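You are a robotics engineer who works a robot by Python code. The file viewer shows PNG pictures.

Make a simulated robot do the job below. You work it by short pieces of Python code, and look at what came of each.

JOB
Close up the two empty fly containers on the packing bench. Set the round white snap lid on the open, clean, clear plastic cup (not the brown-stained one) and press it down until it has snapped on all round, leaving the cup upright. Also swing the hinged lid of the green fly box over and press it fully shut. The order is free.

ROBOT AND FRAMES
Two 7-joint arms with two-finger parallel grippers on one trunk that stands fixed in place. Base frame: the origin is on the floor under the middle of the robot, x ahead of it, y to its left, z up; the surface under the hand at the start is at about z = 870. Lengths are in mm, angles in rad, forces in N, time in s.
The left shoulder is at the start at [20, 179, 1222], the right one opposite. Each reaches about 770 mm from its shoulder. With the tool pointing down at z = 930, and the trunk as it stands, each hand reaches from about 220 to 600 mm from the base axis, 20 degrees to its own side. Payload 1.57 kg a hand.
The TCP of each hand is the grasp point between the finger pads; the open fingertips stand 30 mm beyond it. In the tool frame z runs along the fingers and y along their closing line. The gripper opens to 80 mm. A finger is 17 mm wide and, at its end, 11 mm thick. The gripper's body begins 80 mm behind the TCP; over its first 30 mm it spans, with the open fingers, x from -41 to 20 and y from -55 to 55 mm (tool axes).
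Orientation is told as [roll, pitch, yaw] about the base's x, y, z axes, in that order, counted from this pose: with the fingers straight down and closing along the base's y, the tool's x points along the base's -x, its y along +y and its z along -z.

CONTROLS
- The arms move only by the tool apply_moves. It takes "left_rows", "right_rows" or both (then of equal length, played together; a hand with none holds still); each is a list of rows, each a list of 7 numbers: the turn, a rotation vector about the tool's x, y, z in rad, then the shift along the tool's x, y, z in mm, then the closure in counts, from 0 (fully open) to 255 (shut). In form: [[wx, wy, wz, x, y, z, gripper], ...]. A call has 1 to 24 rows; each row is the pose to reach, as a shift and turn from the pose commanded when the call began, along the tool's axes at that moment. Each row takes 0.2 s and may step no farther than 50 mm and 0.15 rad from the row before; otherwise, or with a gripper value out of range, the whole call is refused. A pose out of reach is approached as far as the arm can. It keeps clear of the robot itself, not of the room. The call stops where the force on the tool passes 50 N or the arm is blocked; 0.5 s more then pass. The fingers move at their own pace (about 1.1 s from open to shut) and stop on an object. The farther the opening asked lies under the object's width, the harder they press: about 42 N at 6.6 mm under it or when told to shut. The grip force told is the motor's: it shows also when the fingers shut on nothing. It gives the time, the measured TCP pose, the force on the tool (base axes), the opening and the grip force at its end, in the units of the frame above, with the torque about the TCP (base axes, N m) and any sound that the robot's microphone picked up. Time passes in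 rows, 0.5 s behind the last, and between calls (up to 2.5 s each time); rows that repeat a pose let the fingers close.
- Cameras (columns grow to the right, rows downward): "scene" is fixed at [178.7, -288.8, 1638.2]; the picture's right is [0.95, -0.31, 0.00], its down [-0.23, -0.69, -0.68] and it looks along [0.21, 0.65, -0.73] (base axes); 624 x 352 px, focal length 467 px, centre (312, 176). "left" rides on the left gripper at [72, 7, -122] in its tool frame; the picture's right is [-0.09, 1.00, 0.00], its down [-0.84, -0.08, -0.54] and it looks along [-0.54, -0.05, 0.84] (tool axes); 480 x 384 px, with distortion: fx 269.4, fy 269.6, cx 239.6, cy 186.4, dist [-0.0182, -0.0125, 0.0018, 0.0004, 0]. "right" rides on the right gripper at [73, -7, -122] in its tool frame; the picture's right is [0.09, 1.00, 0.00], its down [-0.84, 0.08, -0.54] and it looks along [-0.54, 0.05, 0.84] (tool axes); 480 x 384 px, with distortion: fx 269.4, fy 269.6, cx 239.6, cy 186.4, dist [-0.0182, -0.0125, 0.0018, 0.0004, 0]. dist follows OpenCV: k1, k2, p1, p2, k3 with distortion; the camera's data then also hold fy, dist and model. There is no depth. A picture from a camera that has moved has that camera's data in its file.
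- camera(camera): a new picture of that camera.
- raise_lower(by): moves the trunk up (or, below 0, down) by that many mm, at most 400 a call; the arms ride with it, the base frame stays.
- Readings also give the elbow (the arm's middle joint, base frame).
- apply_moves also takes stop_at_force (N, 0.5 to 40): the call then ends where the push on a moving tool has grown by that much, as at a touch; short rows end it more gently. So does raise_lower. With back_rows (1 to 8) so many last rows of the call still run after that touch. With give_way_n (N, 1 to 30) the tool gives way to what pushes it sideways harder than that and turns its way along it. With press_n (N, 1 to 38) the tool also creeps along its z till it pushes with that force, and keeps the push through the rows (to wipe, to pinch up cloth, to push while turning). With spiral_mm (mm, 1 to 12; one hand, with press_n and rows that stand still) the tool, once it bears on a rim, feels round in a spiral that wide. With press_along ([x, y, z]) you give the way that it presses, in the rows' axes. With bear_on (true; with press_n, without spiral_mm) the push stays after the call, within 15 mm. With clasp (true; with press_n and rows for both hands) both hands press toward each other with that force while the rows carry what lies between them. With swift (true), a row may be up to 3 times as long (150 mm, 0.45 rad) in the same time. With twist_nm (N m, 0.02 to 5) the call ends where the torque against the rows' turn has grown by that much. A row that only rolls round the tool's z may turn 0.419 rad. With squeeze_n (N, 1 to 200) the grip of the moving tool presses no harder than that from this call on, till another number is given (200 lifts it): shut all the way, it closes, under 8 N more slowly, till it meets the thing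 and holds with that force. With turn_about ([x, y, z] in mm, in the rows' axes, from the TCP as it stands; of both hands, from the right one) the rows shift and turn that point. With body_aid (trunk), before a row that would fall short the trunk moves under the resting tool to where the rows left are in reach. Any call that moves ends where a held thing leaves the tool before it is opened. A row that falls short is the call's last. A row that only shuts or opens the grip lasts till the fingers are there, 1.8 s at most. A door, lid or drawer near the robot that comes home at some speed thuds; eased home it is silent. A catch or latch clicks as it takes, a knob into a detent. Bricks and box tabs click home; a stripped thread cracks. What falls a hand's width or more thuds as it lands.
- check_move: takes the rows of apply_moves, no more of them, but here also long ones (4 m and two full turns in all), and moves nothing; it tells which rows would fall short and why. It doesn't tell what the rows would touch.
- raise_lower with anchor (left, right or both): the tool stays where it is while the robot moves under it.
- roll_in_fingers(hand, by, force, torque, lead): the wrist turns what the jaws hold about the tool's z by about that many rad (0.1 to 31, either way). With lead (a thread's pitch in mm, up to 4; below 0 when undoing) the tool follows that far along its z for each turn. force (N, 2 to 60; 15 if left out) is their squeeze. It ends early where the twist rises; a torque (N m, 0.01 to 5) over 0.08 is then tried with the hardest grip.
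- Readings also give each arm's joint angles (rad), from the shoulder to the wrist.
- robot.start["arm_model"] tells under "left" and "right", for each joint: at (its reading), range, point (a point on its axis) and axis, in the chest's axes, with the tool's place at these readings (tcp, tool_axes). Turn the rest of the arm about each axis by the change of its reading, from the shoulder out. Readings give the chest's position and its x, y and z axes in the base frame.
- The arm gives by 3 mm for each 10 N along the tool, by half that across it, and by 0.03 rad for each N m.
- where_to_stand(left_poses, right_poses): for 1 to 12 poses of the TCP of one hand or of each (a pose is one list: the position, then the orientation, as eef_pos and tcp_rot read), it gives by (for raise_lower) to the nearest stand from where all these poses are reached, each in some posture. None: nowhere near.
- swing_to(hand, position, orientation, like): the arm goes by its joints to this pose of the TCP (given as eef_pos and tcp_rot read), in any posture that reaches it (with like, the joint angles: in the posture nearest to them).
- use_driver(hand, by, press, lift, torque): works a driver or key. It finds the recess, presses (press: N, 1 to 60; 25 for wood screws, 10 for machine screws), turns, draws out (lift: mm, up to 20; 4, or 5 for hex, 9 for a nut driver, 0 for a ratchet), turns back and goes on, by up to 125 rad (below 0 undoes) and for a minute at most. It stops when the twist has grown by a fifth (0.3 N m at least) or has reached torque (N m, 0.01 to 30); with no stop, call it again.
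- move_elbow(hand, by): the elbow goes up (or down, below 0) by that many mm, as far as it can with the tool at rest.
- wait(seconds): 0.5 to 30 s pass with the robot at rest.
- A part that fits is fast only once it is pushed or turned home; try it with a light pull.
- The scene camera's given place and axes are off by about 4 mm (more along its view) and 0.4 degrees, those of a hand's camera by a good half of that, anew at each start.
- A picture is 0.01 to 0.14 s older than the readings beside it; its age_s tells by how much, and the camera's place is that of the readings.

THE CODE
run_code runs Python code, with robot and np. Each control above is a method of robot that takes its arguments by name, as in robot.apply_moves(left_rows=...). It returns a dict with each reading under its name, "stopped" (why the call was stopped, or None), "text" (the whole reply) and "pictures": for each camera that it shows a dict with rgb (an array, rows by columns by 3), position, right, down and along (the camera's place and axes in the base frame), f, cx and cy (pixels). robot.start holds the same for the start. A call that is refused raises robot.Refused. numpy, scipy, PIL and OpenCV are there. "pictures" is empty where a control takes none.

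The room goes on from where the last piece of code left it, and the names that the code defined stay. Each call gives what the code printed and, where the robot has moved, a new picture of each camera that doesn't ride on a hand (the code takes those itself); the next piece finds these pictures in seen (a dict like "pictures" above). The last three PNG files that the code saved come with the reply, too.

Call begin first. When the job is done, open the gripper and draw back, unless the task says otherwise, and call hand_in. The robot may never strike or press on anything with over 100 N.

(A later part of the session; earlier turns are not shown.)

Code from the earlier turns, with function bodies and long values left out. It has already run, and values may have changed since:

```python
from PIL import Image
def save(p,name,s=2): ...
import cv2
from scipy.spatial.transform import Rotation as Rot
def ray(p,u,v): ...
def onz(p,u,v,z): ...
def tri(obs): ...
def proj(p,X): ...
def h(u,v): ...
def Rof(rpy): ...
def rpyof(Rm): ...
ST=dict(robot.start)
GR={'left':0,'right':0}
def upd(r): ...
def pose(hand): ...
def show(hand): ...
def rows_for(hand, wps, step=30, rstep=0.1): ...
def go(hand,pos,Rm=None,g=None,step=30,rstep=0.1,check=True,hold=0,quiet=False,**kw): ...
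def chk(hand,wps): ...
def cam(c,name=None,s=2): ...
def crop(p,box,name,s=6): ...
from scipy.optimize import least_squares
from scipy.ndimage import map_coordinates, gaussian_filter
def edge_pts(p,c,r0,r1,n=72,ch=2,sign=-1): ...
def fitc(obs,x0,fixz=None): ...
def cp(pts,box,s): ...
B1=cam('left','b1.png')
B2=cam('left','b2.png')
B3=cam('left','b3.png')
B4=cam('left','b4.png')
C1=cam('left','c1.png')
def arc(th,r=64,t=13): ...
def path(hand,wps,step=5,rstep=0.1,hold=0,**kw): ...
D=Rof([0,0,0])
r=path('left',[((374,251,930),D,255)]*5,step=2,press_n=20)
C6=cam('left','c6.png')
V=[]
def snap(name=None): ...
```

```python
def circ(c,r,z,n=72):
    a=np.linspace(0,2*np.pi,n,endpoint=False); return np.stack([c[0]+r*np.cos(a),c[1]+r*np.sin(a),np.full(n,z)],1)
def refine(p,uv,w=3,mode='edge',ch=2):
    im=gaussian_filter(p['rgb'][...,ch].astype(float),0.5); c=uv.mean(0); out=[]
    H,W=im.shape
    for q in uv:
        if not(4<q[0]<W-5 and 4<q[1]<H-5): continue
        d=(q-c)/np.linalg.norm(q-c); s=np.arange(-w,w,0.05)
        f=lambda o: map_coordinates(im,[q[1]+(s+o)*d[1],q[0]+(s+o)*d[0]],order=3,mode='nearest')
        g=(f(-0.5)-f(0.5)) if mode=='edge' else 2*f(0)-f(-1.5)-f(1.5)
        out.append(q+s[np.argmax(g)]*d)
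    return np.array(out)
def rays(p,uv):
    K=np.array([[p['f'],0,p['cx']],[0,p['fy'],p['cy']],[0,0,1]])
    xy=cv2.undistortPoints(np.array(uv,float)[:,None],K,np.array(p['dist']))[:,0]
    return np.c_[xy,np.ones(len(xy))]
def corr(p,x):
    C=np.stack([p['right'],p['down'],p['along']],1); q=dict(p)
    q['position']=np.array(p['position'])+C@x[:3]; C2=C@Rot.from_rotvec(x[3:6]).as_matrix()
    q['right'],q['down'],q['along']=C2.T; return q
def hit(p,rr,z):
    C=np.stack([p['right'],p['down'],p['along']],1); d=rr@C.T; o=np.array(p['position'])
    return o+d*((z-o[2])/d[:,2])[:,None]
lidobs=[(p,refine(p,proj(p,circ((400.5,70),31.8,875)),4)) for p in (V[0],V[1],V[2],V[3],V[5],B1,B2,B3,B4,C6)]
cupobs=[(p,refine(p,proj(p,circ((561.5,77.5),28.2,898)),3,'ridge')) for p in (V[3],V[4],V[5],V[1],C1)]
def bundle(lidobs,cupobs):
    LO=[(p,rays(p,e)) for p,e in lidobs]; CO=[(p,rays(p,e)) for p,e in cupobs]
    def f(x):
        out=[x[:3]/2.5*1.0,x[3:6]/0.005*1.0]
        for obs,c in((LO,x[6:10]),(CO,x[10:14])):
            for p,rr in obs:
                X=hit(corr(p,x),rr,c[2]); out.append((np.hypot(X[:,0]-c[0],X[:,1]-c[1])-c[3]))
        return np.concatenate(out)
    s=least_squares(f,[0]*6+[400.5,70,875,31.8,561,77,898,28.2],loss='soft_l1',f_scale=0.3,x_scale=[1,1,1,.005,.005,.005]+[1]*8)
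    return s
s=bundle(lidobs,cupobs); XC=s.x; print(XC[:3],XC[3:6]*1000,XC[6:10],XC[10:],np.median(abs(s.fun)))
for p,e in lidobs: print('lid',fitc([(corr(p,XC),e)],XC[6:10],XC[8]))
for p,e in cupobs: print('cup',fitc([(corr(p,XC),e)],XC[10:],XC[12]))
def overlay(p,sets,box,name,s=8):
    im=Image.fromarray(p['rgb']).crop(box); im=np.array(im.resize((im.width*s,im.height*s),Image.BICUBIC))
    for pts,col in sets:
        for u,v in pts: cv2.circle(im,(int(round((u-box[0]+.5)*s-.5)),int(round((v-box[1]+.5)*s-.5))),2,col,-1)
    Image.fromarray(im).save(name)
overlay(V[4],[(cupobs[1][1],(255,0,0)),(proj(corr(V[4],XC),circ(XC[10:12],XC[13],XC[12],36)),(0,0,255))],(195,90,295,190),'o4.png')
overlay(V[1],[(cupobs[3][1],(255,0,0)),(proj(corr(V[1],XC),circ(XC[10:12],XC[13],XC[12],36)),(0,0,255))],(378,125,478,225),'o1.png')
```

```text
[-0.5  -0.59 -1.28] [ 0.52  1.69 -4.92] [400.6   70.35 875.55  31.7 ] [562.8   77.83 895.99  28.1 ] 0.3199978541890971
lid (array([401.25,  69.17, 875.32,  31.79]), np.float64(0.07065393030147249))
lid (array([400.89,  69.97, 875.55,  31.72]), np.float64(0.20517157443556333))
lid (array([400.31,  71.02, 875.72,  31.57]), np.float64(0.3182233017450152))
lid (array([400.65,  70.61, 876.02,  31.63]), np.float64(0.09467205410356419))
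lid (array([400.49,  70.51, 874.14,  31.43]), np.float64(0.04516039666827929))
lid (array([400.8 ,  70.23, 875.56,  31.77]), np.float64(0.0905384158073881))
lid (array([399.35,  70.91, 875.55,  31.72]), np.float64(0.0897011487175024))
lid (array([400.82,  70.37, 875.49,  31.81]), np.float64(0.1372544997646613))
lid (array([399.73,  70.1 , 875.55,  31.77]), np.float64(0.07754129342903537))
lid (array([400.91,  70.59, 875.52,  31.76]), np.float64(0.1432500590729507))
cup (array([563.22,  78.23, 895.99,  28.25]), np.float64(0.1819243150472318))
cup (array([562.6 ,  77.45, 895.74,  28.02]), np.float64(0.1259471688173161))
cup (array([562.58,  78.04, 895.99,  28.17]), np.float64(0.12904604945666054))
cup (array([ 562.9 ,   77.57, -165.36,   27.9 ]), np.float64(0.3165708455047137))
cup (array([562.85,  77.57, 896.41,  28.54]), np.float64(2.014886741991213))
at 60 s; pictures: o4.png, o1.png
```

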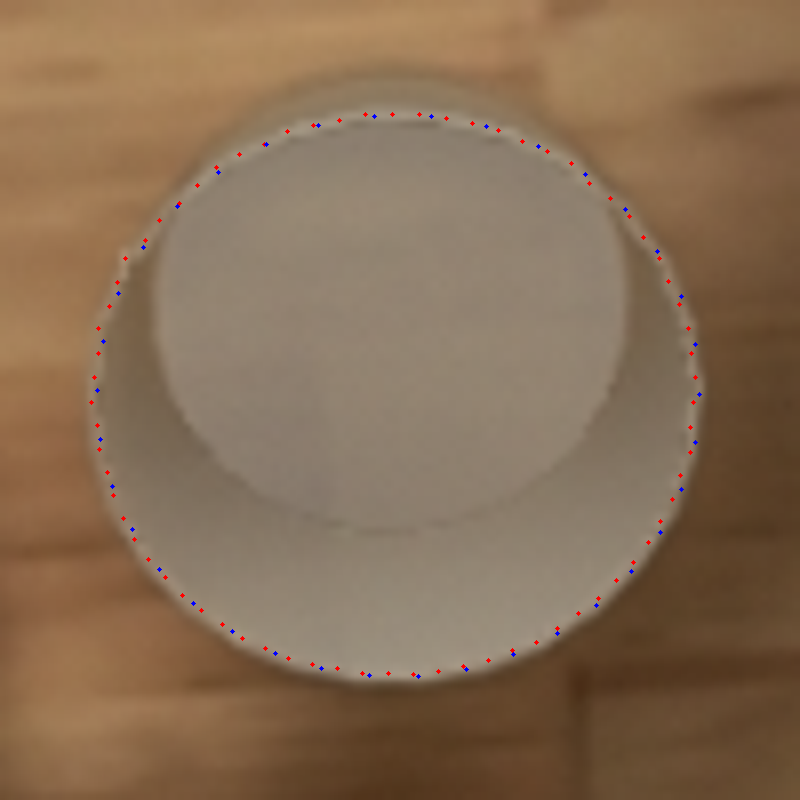

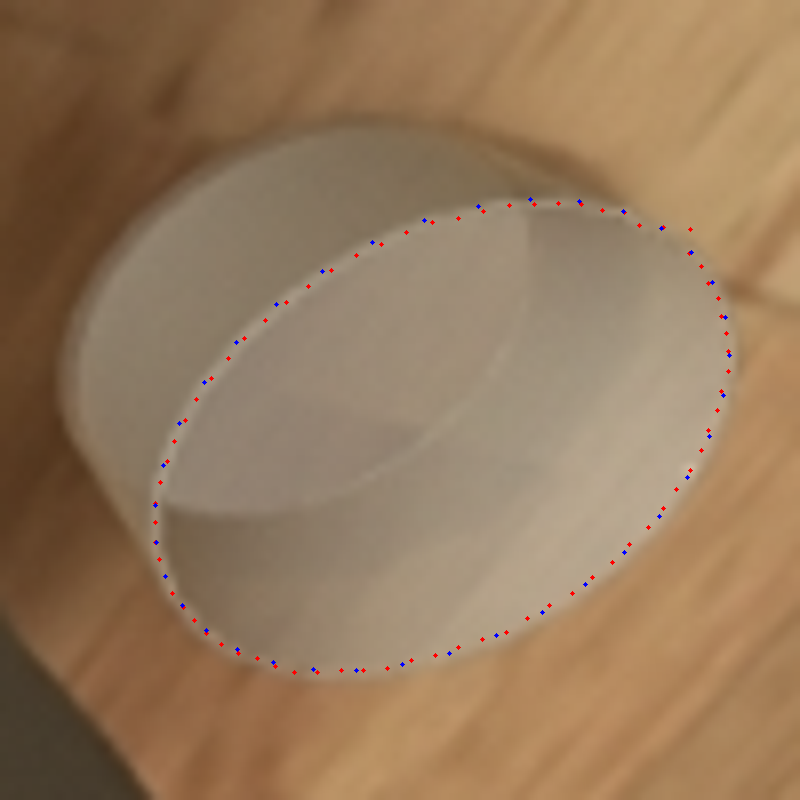

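```python
go('left',(480,72,960),[0,0,0],hold=0,rstep=0.14)
go('left',(400.6,70.3,940),[0,0,0],hold=1)
go('left',(400.6,70.3,912),[0,0,0],step=8,hold=1,stop_at_force=4)
p=snap('g0.png'); show('left')
def lidfit(p,c,z,r=31.7,w=5):
    q=corr(p,XC); e=refine(q,proj(q,circ(c,r,z)),w); return fitc([(q,e)],[c[0],c[1],z,r],z),e
(x,sd),e=lidfit(p,(400.6,70.3),875.5); print(x,sd)
tp,tR=p['tcp']; print('in tool',tR.T@(np.r_[x[:2],875.5]-tp))
```

```text
left t 62.2 pos [480.4, 72.8, 960.3] rot [-0.001, 0.001, 0.001] F [-0.4, -1.2, -0.7] T [-0.02, 0.03, 0.0] w 79.7 gf 0.0 stop None
["left joints allow a turn about the tool's z of: [3.84, -2.094]"]
left t 63.3 pos [404.2, 70.3, 938.0] rot [-0.001, 0.0, 0.003] F [0.1, -0.1, -0.4] T [0.01, 0.0, 0.01] w 79.7 gf 0.0 stop None
["left joints allow a turn about the tool's z of: [4.189, -1.745]"]
left t 64.7 pos [399.3, 68.8, 913.2] rot [-0.001, 0.002, 0.002] F [-0.4, -0.3, 1.0] T [0.01, 0.0, 0.03] w 79.7 gf 0.0 stop None
["left joints allow a turn about the tool's z of: [4.189, -1.745]"]
left t 65.2 pos [399.2, 68.8, 913.4] rot [-0.001, 0.002, 0.002] F [-1.0, -0.2, -0.2] T [-0.02, 0.0, -0.02] w 79.7 gf 0.1 stop None
[399.97  70.02 875.5   31.79] 0.06050979162368719
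in tool [-0.85  1.26 37.9 ]
at 65 s; pictures: scene, g0.png
```

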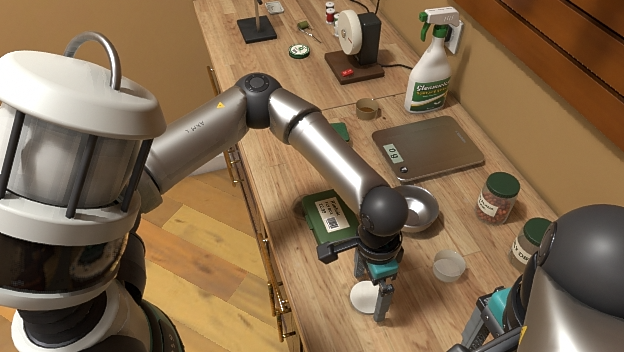

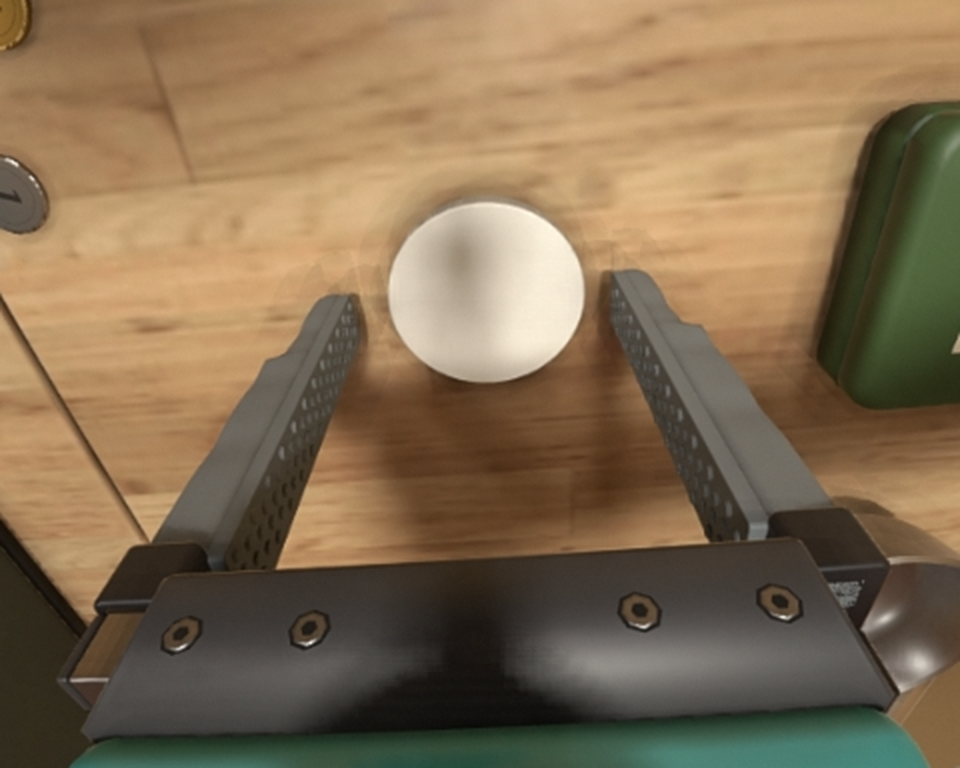

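```python
def rel(rows,hand='left',**kw):
    rows=[[float(v) for v in r[:6]]+[int(r[6])] for r in rows]; GR[hand]=rows[-1][6]
    r=upd(robot.apply_moves(**{hand+'_rows':rows},**kw)); show(hand)
    print([l for l in r['text'].split('\n') if not l.startswith(('left_','right_','time','trunk','chest','left joints'))])
    return r
rel([[0,0,0,-0.8,1.2,z,0] for z in np.arange(2,8.1,2)]+[[0,0,0,-0.8,1.2,z,0] for z in np.arange(9,18.1,0.75)],stop_at_force=3)
p=snap('g1.png'); show('left')
(x,sd),e=lidfit(p,(400.6,70.3),875.5); print(x,sd)
tp,tR=p['tcp']; print('in tool',tR.T@(np.r_[x[:2],875.5]-tp))
```

```text
left t 68.7 pos [398.6, 72.1, 899.1] rot [0.001, 0.002, 0.002] F [0.0, 1.2, 0.8] T [0.03, 0.02, 0.01] w 79.7 gf 0.2 stop stopped in row 15 (left hand): the force on the tool changed by as much as was asked; the commanded pose now lies on the row's line, as far along as the tool got
["stopped in row 15 (left hand): the force on the tool changed by as much as was asked; the commanded pose now lies on the row's line, as far along as the tool got"]
left t 69.2 pos [398.6, 72.1, 899.1] rot [0.001, 0.002, 0.002] F [1.0, -0.3, -0.1] T [0.03, 0.01, 0.03] w 79.7 gf 0.2 stop None
[399.15  71.   874.63  31.31] 0.0678527209879985
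in tool [-0.59 -1.13 23.6 ]
at 69 s; pictures: scene, g1.png
```

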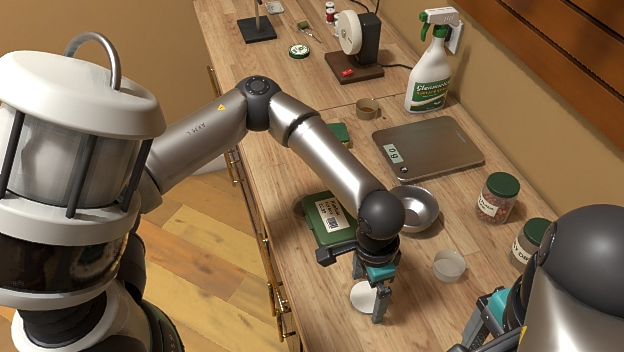

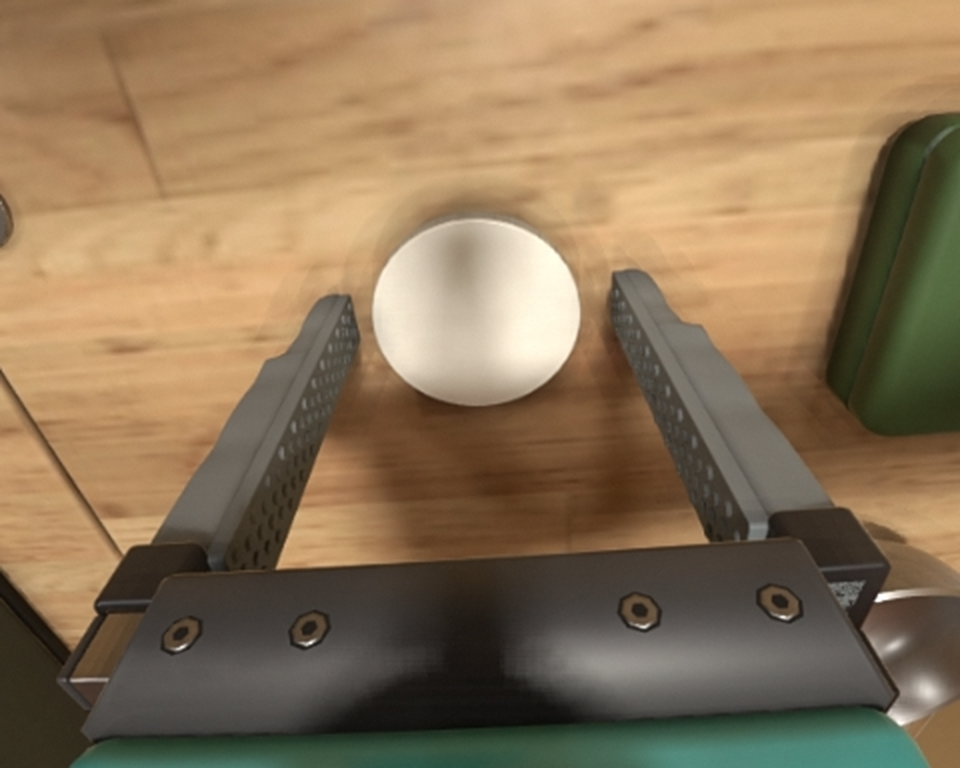

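```python
rel([[0,0,0,-0.3,-0.8,-0.7,0]]*2)
rel([[0,0,0,0,0,0,255]]*4,squeeze_n=12)
p=snap('g2.png'); show('left')
```

```text
left t 69.6 pos [398.8, 70.8, 901.0] rot [0.001, 0.002, 0.002] F [-0.8, 0.9, -0.5] T [-0.01, 0.02, 0.0] w 79.7 gf 0.1 stop None
[]
left t 71.8 pos [398.7, 70.7, 901.0] rot [0.0, -0.001, -0.004] F [-0.2, -0.2, 1.7] T [0.0, -0.02, -0.01] w 64.2 gf 9.5 stop None
[]
left t 72.3 pos [398.7, 70.7, 900.9] rot [0.0, -0.001, -0.004] F [-0.9, -0.2, -0.8] T [0.0, 0.01, 0.03] w 64.2 gf 8.9 stop None
at 72 s; pictures: scene, g2.png
```

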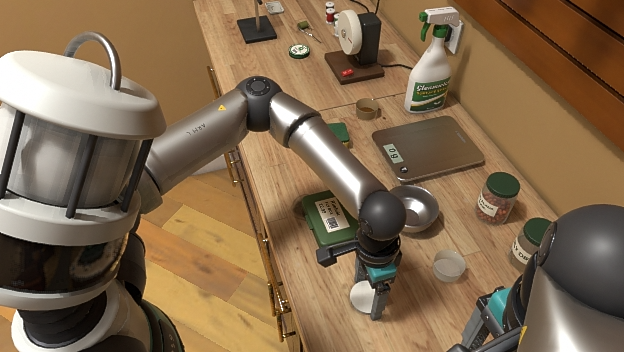

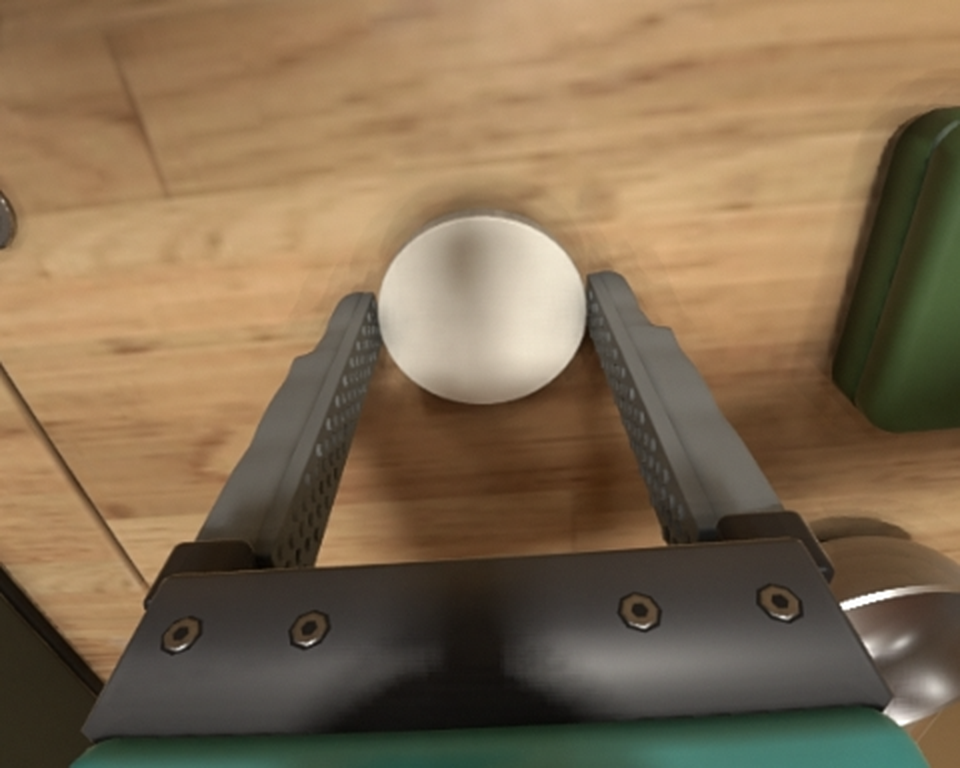

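```python
G2=p
rel([[0,0,0,0,0,-z,255] for z in (2,5,10,18,28,40,50,50)])
G3=snap('g3.png'); show('left')
def intool(p):
    q=corr(p,XC); tp,tR=p['tcp']; q=dict(q)
    q['position']=tR.T@(q['position']-tp)
    for k in('right','down','along'): q[k]=tR.T@q[k]
    return q
def lidtool(p,z=25.5):
    q=intool(p); e=refine(q,proj(q,circ((0,0),31.7,z)),4); rr=rays(q,e)
    def f(x):
        X=hit(q,rr,x[2]); return np.hypot(X[:,0]-x[0],X[:,1]-x[1])-31.7
    s=least_squares(f,[0,0,z],loss='soft_l1',f_scale=0.15); return s.x,np.median(abs(s.fun)),e
for p in (G2,G3):
    x,m,e=lidtool(p); print(x,m, cv2.fitEllipse(e.astype(np.float32)))
print(intool(G3)['position'],intool(G2)['position'])
```

```text
left t 74.3 pos [400.3, 70.7, 951.7] rot [0.0, -0.001, -0.004] F [0.5, 0.3, 0.2] T [0.0, 0.0, -0.01] w 64.2 gf 9.6 stop None
[]
left t 74.8 pos [400.2, 70.9, 951.5] rot [0.0, -0.001, -0.003] F [0.2, -0.5, 0.5] T [0.0, 0.02, 0.02] w 64.2 gf 9.9 stop None
[-1.59  0.57 26.04] 0.03404398527419872 ((240.63711547851562, 154.58363342285156), (93.95234680175781, 104.36719512939453), 89.60702514648438)
[-1.21  0.41 26.23] 0.06325364656682275 ((240.5430908203125, 154.1296844482422), (95.20881652832031, 104.078857421875), 91.62627410888672)
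[  73.33    6.9  -120.83] [  73.04    6.73 -121.13]
at 75 s; pictures: scene, g3.png
```

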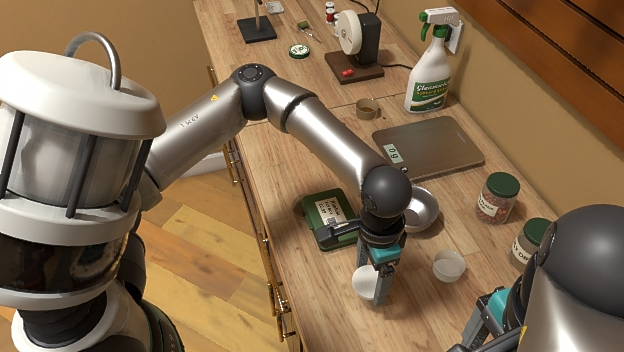

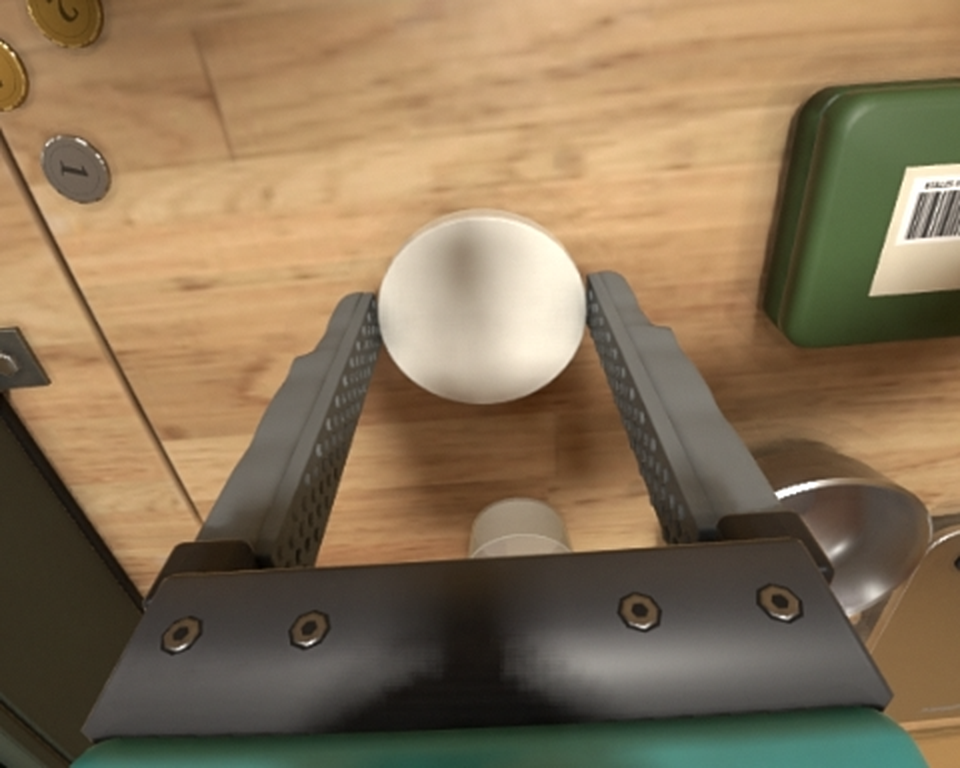

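```python
go('left',(561.4,77.3,965),[0,0,0],step=20,hold=2)
H0=snap('h0.png'); show('left')
print(lidtool(H0)[:2])
q=corr(H0,XC)
overlay(H0,[(proj(q,circ(XC[10:12],XC[13],XC[12],36)),(0,0,255))],(180,85,300,210),'oh.png',7)
```

```text
left t 77.2 pos [559.7, 75.2, 963.9] rot [-0.002, 0.001, -0.004] F [-0.5, 0.1, -0.1] T [0.02, 0.01, 0.0] w 64.2 gf 9.5 stop None
["left joints allow a turn about the tool's z of: [3.491, -2.443]"]
left t 77.7 pos [559.6, 75.0, 963.7] rot [0.0, -0.001, -0.004] F [0.0, 0.2, 0.6] T [0.04, 0.03, -0.03] w 64.2 gf 10.0 stop None
(array([-0.  ,  1.31, 22.9 ]), np.float64(0.33798187976759664))
at 78 s; pictures: scene, h0.png, oh.png
```

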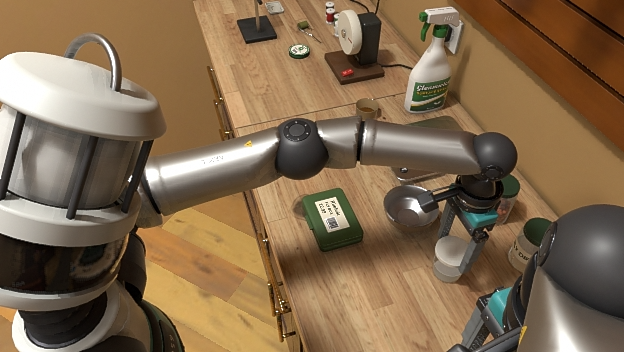

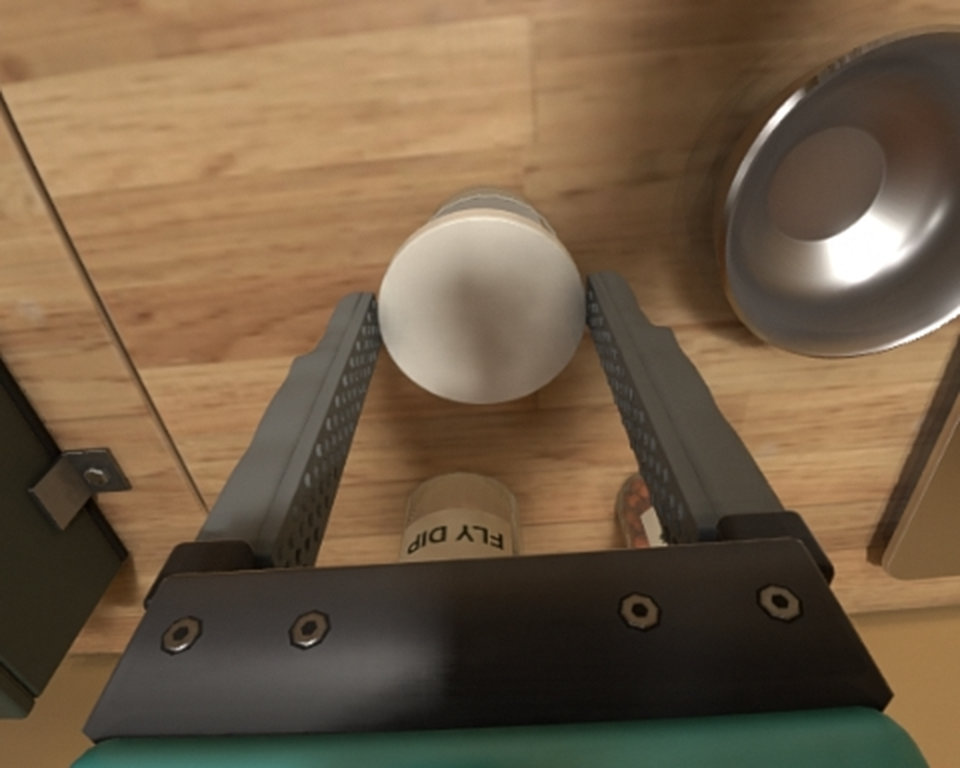

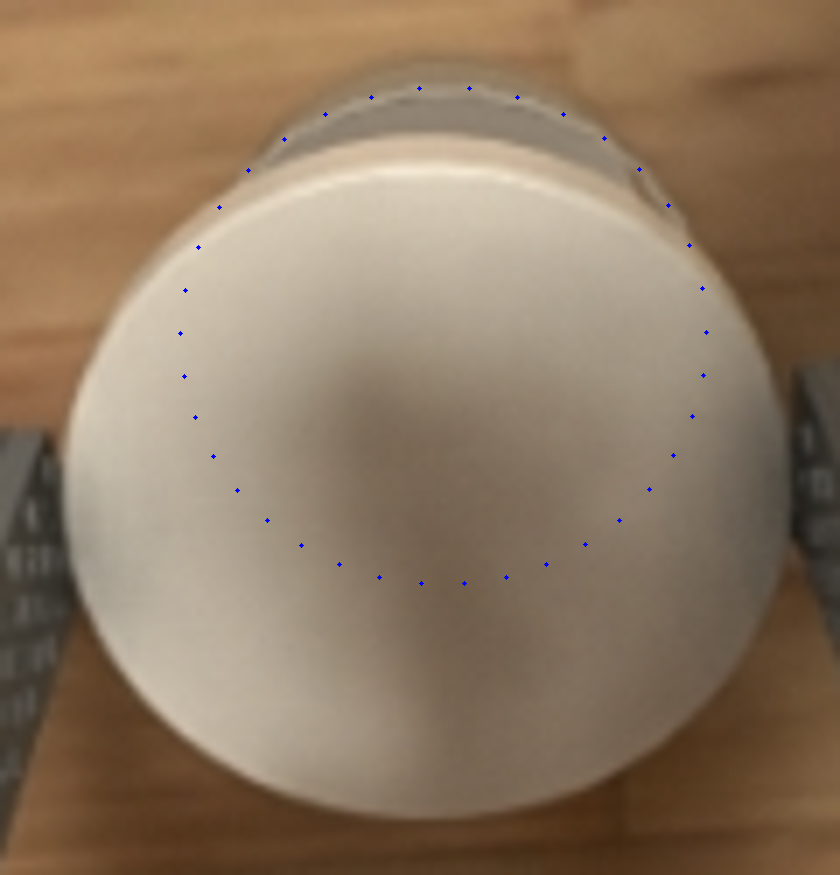

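```python
rel([[0,0,0,-2.1,2.7,1.5,255]]*3)
H1=snap('h1.png'); show('left')
def arcfit(p):
    q=corr(p,XC)
    a=np.radians(np.linspace(140,220,33)); X=np.stack([XC[10]+XC[13]*np.cos(a),XC[11]+XC[13]*np.sin(a),np.full(len(a),XC[12])],1)
    uv=proj(q,X); c=proj(q,XC[10:13])[0]
    im=gaussian_filter(p['rgb'][...,2].astype(float),0.5); out=[]
    for u in uv:
        d=(u-c)/np.linalg.norm(u-c); s=np.arange(-1.6,1.6,0.05)
        f=lambda o: map_coordinates(im,[u[1]+(s+o)*d[1],u[0]+(s+o)*d[0]],order=3)
        out.append(u+s[np.argmax(2*f(0)-f(-1.5)-f(1.5))]*d)
    e=np.array(out); Y=hit(q,rays(q,e),XC[12])
    s=least_squares(lambda x:np.hypot(Y[:,0]-x[0],Y[:,1]-x[1])-XC[13],XC[10:12],loss='soft_l1',f_scale=0.15)
    tp,tR=p['tcp']
    return s.x,np.median(abs(s.fun)),tR.T@(np.r_[s.x,XC[12]]-tp),e
print(arcfit(H0)[:3]); print(arcfit(V[4])[:3]); a=arcfit(H1); print(a[:3])
overlay(H1,[(proj(corr(H1,XC),circ(XC[10:12],XC[13],XC[12],36)),(0,0,255)),(a[3],(255,0,0))],(180,85,300,210),'oh.png',7)
```

```text
left t 78.4 pos [560.7, 78.8, 964.3] rot [-0.002, -0.001, -0.003] F [-1.5, 0.2, -0.2] T [-0.02, 0.01, 0.0] w 64.2 gf 9.9 stop None
[]
left t 78.9 pos [560.6, 78.7, 964.2] rot [0.0, -0.001, -0.003] F [-0.1, 0.5, -0.8] T [-0.01, -0.04, 0.02] w 64.2 gf 9.6 stop None
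(array([563.1 ,  77.91]), np.float64(0.0903588596813023), array([-3.42,  2.92, 67.71]))
(array([562.7 ,  77.54]), np.float64(0.07734351260369365), array([-7.84,  1.37, 65.79]))
(array([563.67,  77.16]), np.float64(0.0696720645059763), array([-3.01, -1.53, 68.21]))
at 79 s; pictures: scene, h1.png, oh.png
```

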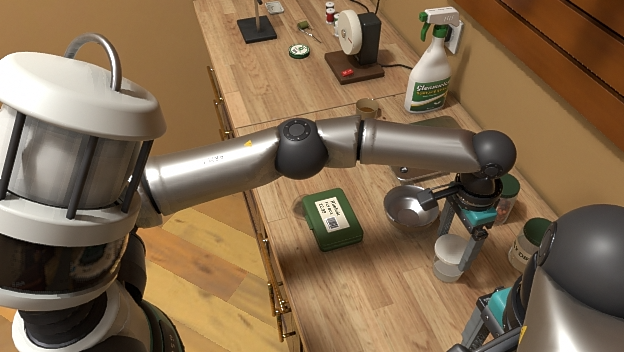

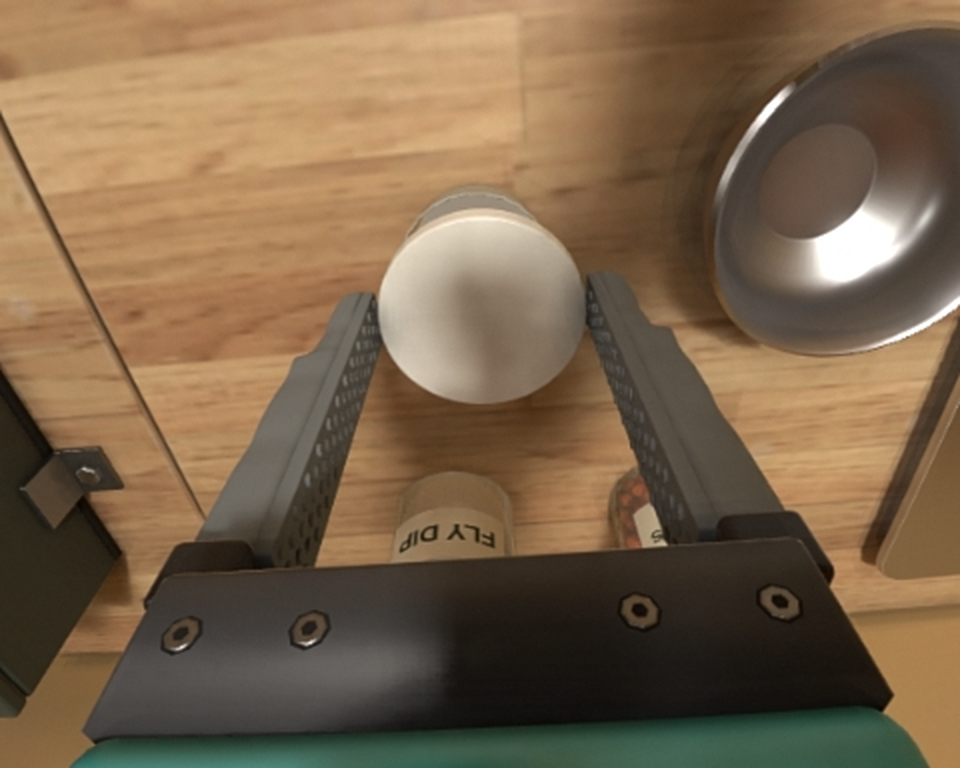

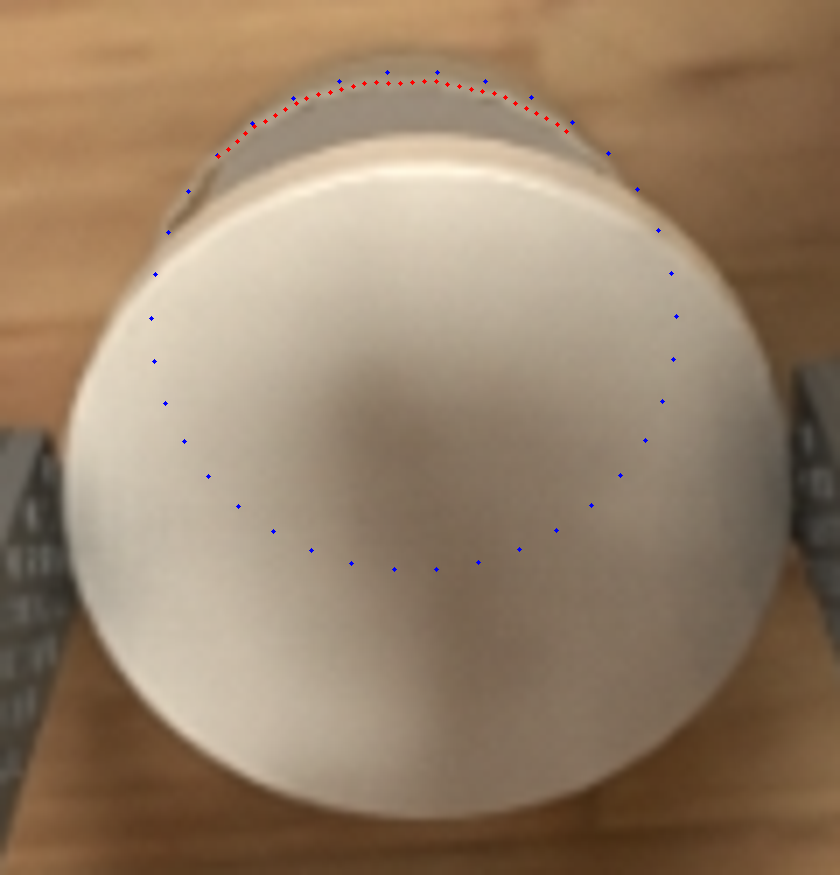

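```python
ZT=869.5
REF=corr(V[4],XC)
cupref=np.array([562.65,77.5,896.0])
gx,gy=np.meshgrid(np.arange(440,660,0.5),np.arange(-60,190,0.5),indexing='ij')
GP=np.stack([gx.ravel(),gy.ravel(),np.full(gx.size,ZT)],1)
def ortho(q):
    uv=proj(q,GP).astype(np.float32).reshape(*gx.shape,2)
    g=np.log(q['rgb'].astype(np.float32).mean(2)+5); g=gaussian_filter(g,0.6)-gaussian_filter(g,5)
    return cv2.remap(g,uv[...,0],uv[...,1],cv2.INTER_CUBIC,borderValue=0),uv
def okmask(uv):
    u,v=uv[...,0],uv[...,1]
    m=(u>5)&(u<474)&(v>5)&(v<260)
    m&=~((u>125)&(u<360)&(v>125)); m&=~((u>85)&(u<400)&(v>185))
    m&=np.hypot(u-241,v-148)>64
    return m
OR,uvR=ortho(REF); MR=okmask(uvR)&(np.hypot(gx-550,gy-205)>85)
def locate(p,verbose=False):
    q=corr(p,XC)
    for it in range(2):
        O,uv=ortho(q); M=okmask(uv)&MR; obj=[];img=[]
        n=20;sr=10
        for i in range(n+sr,gx.shape[0]-n-sr,12):
            for j in range(n+sr,gx.shape[1]-n-sr,12):
                if not M[i-n:i+n+1,j-n:j+n+1].all(): continue
                c=cv2.matchTemplate(O[i-n-sr:i+n+sr+1,j-n-sr:j+n+sr+1],OR[i-n:i+n+1,j-n:j+n+1],cv2.TM_CCOEFF_NORMED)
                a,b=np.unravel_index(c.argmax(),c.shape)
                if c[a,b]<0.75 or a in(0,2*sr) or b in(0,2*sr): continue
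                da=(c[a-1,b]-c[a+1,b])/(2*(c[a-1,b]-2*c[a,b]+c[a+1,b])); db=(c[a,b-1]-c[a,b+1])/(2*(c[a,b-1]-2*c[a,b]+c[a,b+1]))
                obj.append([gx[i,j],gy[i,j],ZT]); img.append([gx[i,j]+(a+da-sr)*.5,gy[i,j]+(b+db-sr)*.5,ZT])
        obj=np.array(obj); im=proj(q,np.array(img))
        s=least_squares(lambda x:np.r_[(proj(corr(q,x),obj)-im).ravel(),x[3:]/0.003*0.5],np.zeros(6),loss='soft_l1',f_scale=0.3,x_scale=[1,1,1,.005,.005,.005])
        q=corr(q,s.x)
    if verbose: print('n',len(obj),'res',np.median(abs(s.fun)))
    return q
# lid centre in the camera's frame (from G2, where the top edge is clean)
x,_,_=lidtool(G2); qt=intool(G2); LC=np.stack([qt['right'],qt['down'],qt['along']])@(x-qt['position'])
def lidpos(p):
    q=locate(p,True); return q['position']+np.stack([q['right'],q['down'],q['along']],1)@LC
for p in (H0,H1): print(lidpos(p)-cupref)
rel([[0,0,0,-1.0*min(1,z/10),-1.5*min(1,z/10),z,255] for z in (5,10,15,20,24,27,29,30,30)],stop_at_force=3)
H2=snap('h2.png'); show('left'); print(lidpos(H2)-cupref)
```

```text
n 215 res 0.024021985534318446
[-2.   -1.59 42.72]
n 211 res 0.02465076394086907
[-0.84  2.3  42.58]
left t 80.9 pos [563.6, 78.4, 933.3] rot [-0.002, 0.001, -0.003] F [1.0, 0.2, 0.0] T [0.02, 0.01, -0.03] w 64.2 gf 9.7 stop None
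[]
left t 81.4 pos [563.5, 78.3, 933.4] rot [0.0, -0.001, -0.004] F [0.1, 0.1, -0.5] T [0.01, 0.01, 0.04] w 64.2 gf 9.2 stop None
n 196 res 0.04021190407189579
[ 1.76  1.16 12.77]
at 81 s; pictures: scene, h2.png
```

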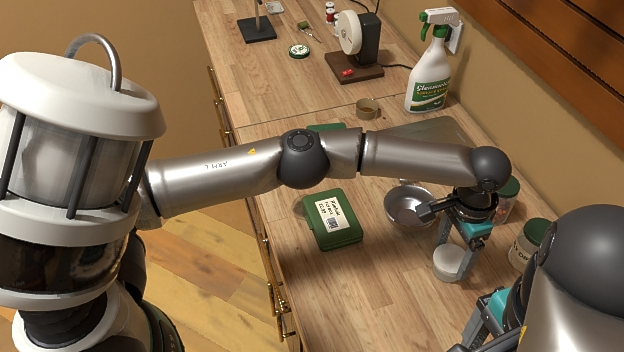

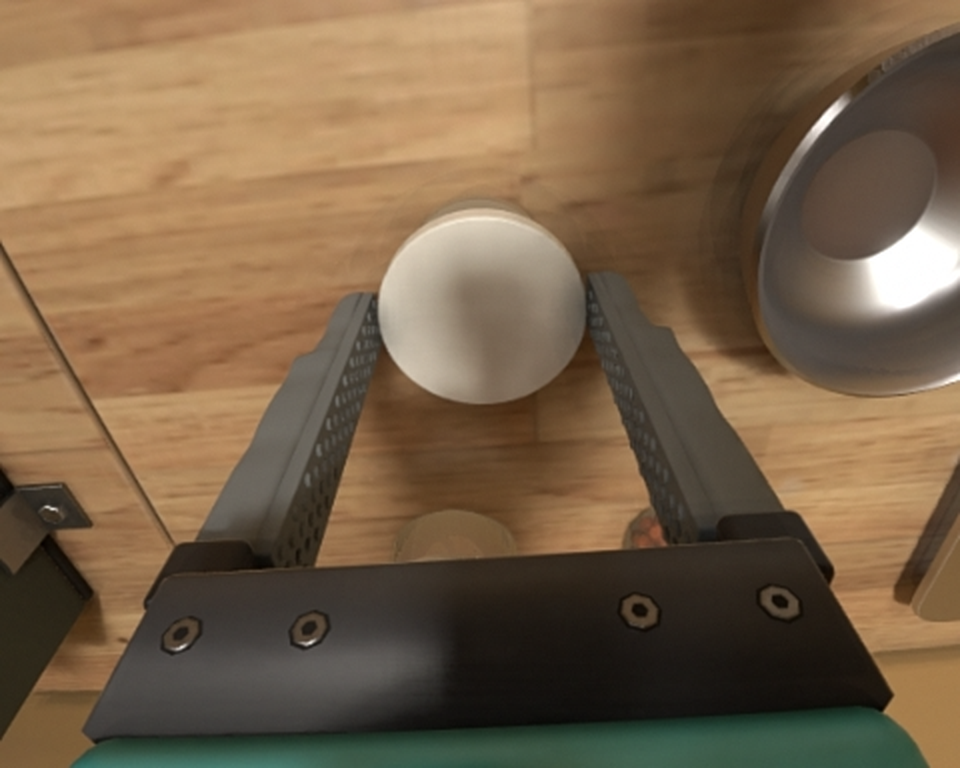

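```python
d=lidpos(H2)-cupref
for it in range(4):
    dz=float(np.clip(d[2]-9.0,-1,3))
    k=0.7
    rel([[0,0,0,k*d[0],-k*d[1],dz,255]]*3,stop_at_force=3)
    H3=snap('h3.png'); d=lidpos(H3)-cupref; print('offset',d)
    if np.hypot(*d[:2])<0.6: break
```

```text
n 196 res 0.04021190407189579
left t 82.2 pos [562.4, 76.8, 930.1] rot [0.0, -0.001, -0.003] F [-0.7, 0.7, 0.0] T [0.02, -0.02, -0.03] w 64.2 gf 9.3 stop None
[]
n 194 res 0.036945599045026256
offset [0.63 0.6  9.4 ]
left t 83.5 pos [562.4, 76.7, 930.3] rot [0.0, -0.001, -0.003] F [-1.2, -0.4, -0.5] T [0.0, -0.03, 0.04] w 64.2 gf 9.3 stop None
[]
n 194 res 0.03128805922318634
offset [0.57 0.51 9.39]
left t 84.8 pos [561.0, 76.2, 930.3] rot [0.0, -0.001, -0.004] F [-0.3, 0.2, -1.0] T [0.06, 0.03, 0.05] w 64.2 gf 9.4 stop None
[]
n 195 res 0.03856125959458723
offset [ 0.34 -0.21  8.29]
at 85 s; pictures: scene, h3.png
```

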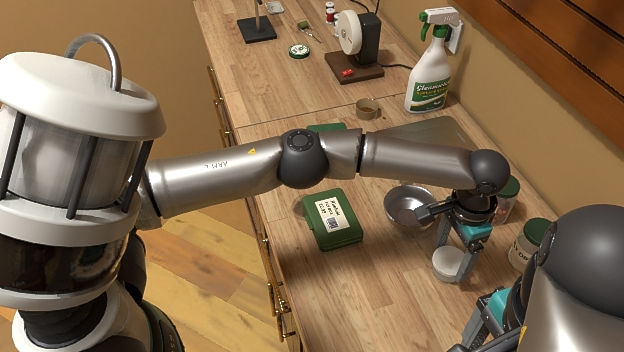

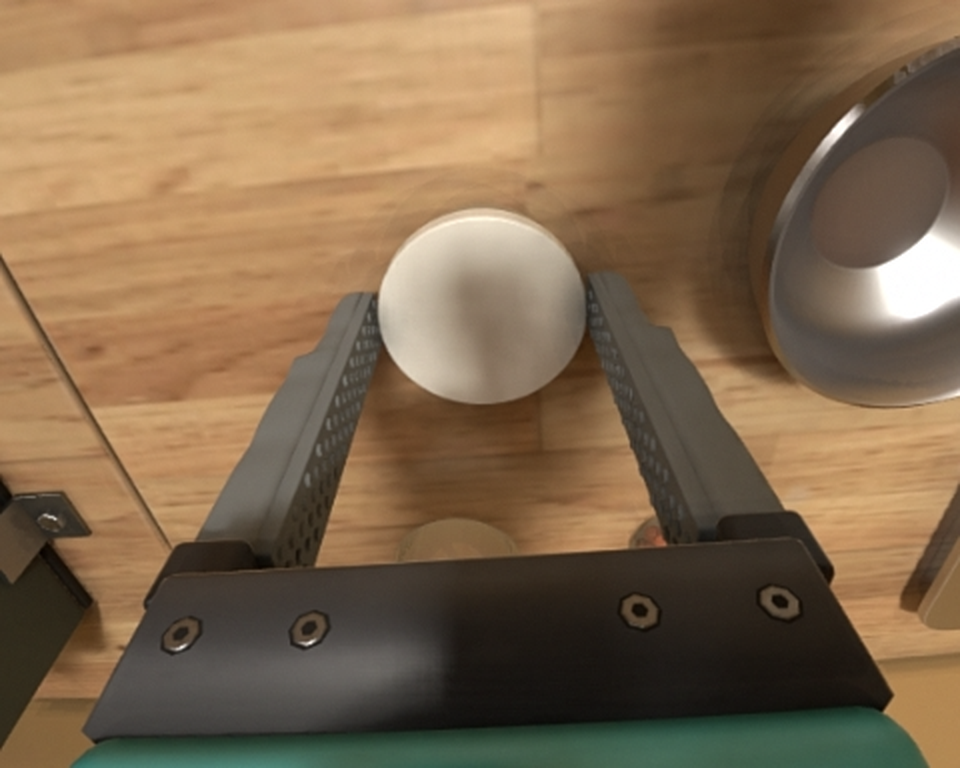

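```python
rel([[0,0,0,0,0,z,255] for z in np.arange(0.5,10.1,0.5)],stop_at_force=3)
H4=snap('h4.png'); show('left'); print('offset',lidpos(H4)-cupref)
crop(H4,(180,90,300,210),'h4c.png',7)
```

```text
left t 89.2 pos [561.4, 77.7, 921.8] rot [-0.002, -0.001, -0.004] F [-1.1, -0.2, 1.7] T [0.0, -0.02, 0.02] w 64.2 gf 9.4 stop stopped in row 16 (left hand): the force on the tool changed by as much as was asked; the commanded pose now lies on the row's line, as far along as the tool got
['heard: snap', "stopped in row 16 (left hand): the force on the tool changed by as much as was asked; the commanded pose now lies on the row's line, as far along as the tool got"]
left t 89.7 pos [561.4, 77.7, 921.8] rot [-0.002, -0.001, -0.004] F [-0.5, -0.1, 0.5] T [0.0, -0.01, 0.0] w 64.2 gf 9.3 stop None
n 187 res 0.039322402131119816
offset [0.12 0.03 2.47]
at 90 s; pictures: scene, h4.png, h4c.png
```

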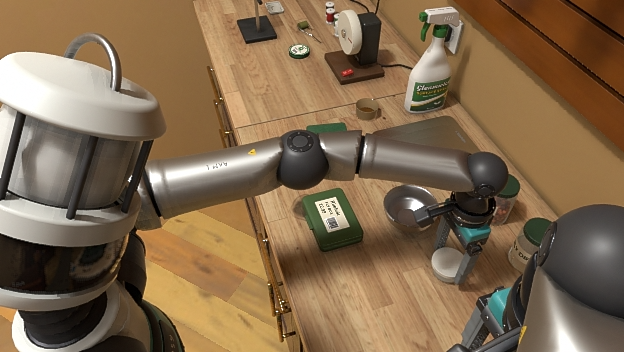

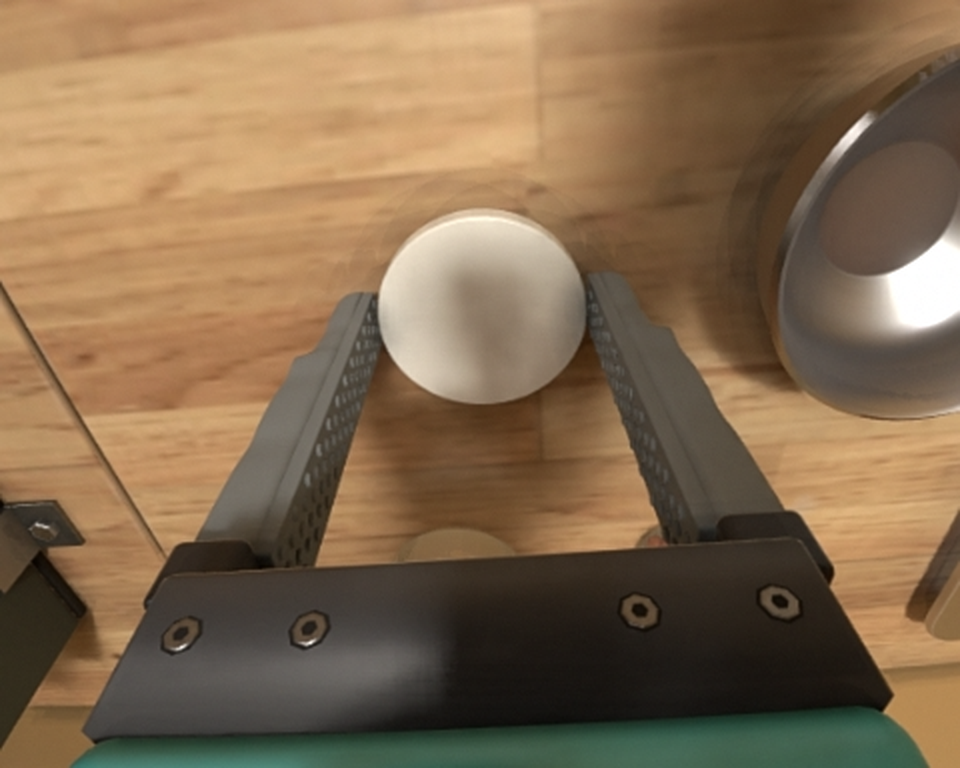

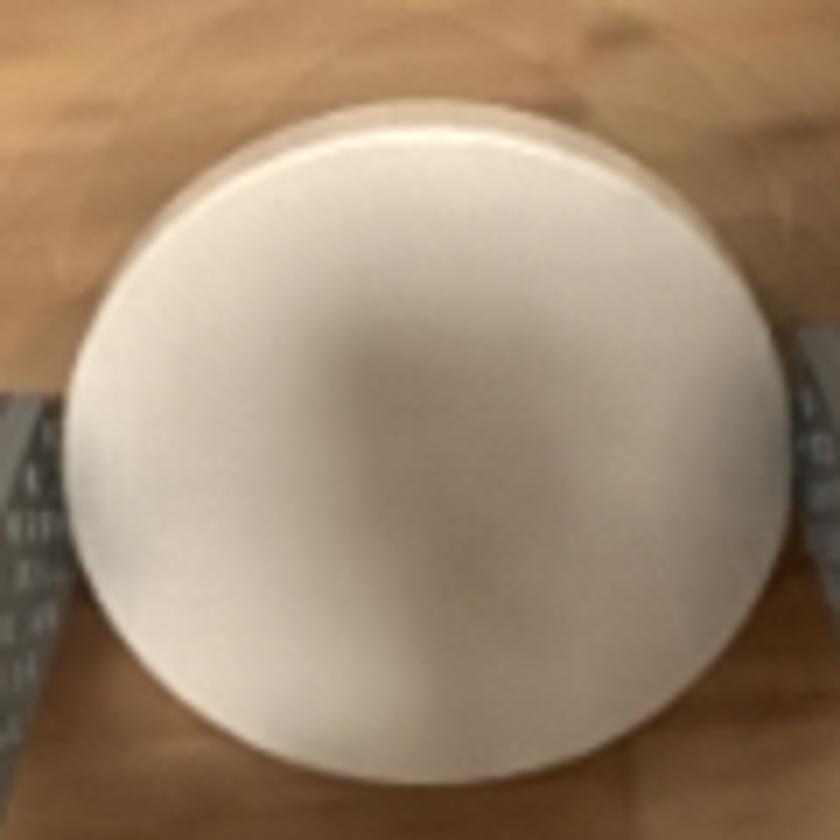

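```python
rel([[0,0,0,0,0,0,0]]*3)
rel([[0,0,0,0,0,-z,0] for z in (5,12,20,28,30)])
J0=snap('j0.png')
q=locate(J0,True); e=refine(q,proj(q,circ(cupref,31.7,898)),2.5); print(fitc([(q,e)],[562,77,898,31.7],898))
rel([[0,0,0,0,0,0,255]]*3,squeeze_n=30)
go('left',(562.7,77.7,934),[0,0,0],step=6,hold=1,stop_at_force=4)
rel([[0,0,0,0,0,z,255] for z in np.arange(0.75,12.1,0.75)],stop_at_force=3)
J1=snap('j1.png'); show('left')
```

```text
left t 90.6 pos [562.8, 78.3, 923.8] rot [-0.003, 0.0, 0.002] F [-0.8, 0.7, 0.7] T [0.02, -0.01, 0.0] w 80.0 gf 0.0 stop None
[]
left t 91.9 pos [561.7, 77.1, 954.4] rot [-0.003, 0.0, 0.002] F [0.6, 0.6, -0.5] T [-0.02, 0.01, 0.01] w 80.0 gf 0.2 stop None
[]
n 204 res 0.03697806429869388
(array([562.65,  77.46, 898.03,  31.9 ]), np.float64(0.438823117546952))
left t 95.4 pos [561.2, 76.8, 954.3] rot [-0.003, 0.0, 0.0] F [0.6, -0.2, 0.0] T [-0.02, -0.02, 0.04] w 0.2 gf 24.8 stop None
[]
left t 96.6 pos [563.1, 76.7, 933.3] rot [-0.003, 0.0, 0.002] F [-0.4, 0.2, 0.0] T [0.02, -0.03, 0.02] w 0.2 gf 24.5 stop None
["left joints allow a turn about the tool's z of: [3.491, -2.443]"]
left t 98.3 pos [561.7, 76.9, 931.7] rot [-0.003, -0.002, 0.0] F [0.2, -0.3, -0.2] T [-0.02, -0.02, -0.01] w 0.2 gf 25.0 stop stopped in row 6 (left hand): the force on the tool changed by as much as was asked; the commanded pose now lies on the row's line, as far along as the tool got
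["stopped in row 6 (left hand): the force on the tool changed by as much as was asked; the commanded pose now lies on the row's line, as far along as the tool got"]
left t 98.8 pos [561.7, 77.0, 931.7] rot [-0.003, 0.0, 0.0] F [0.3, -0.2, 1.5] T [0.03, -0.01, -0.02] w 0.2 gf 25.2 stop None
at 99 s; pictures: scene, j0.png, j1.png
```

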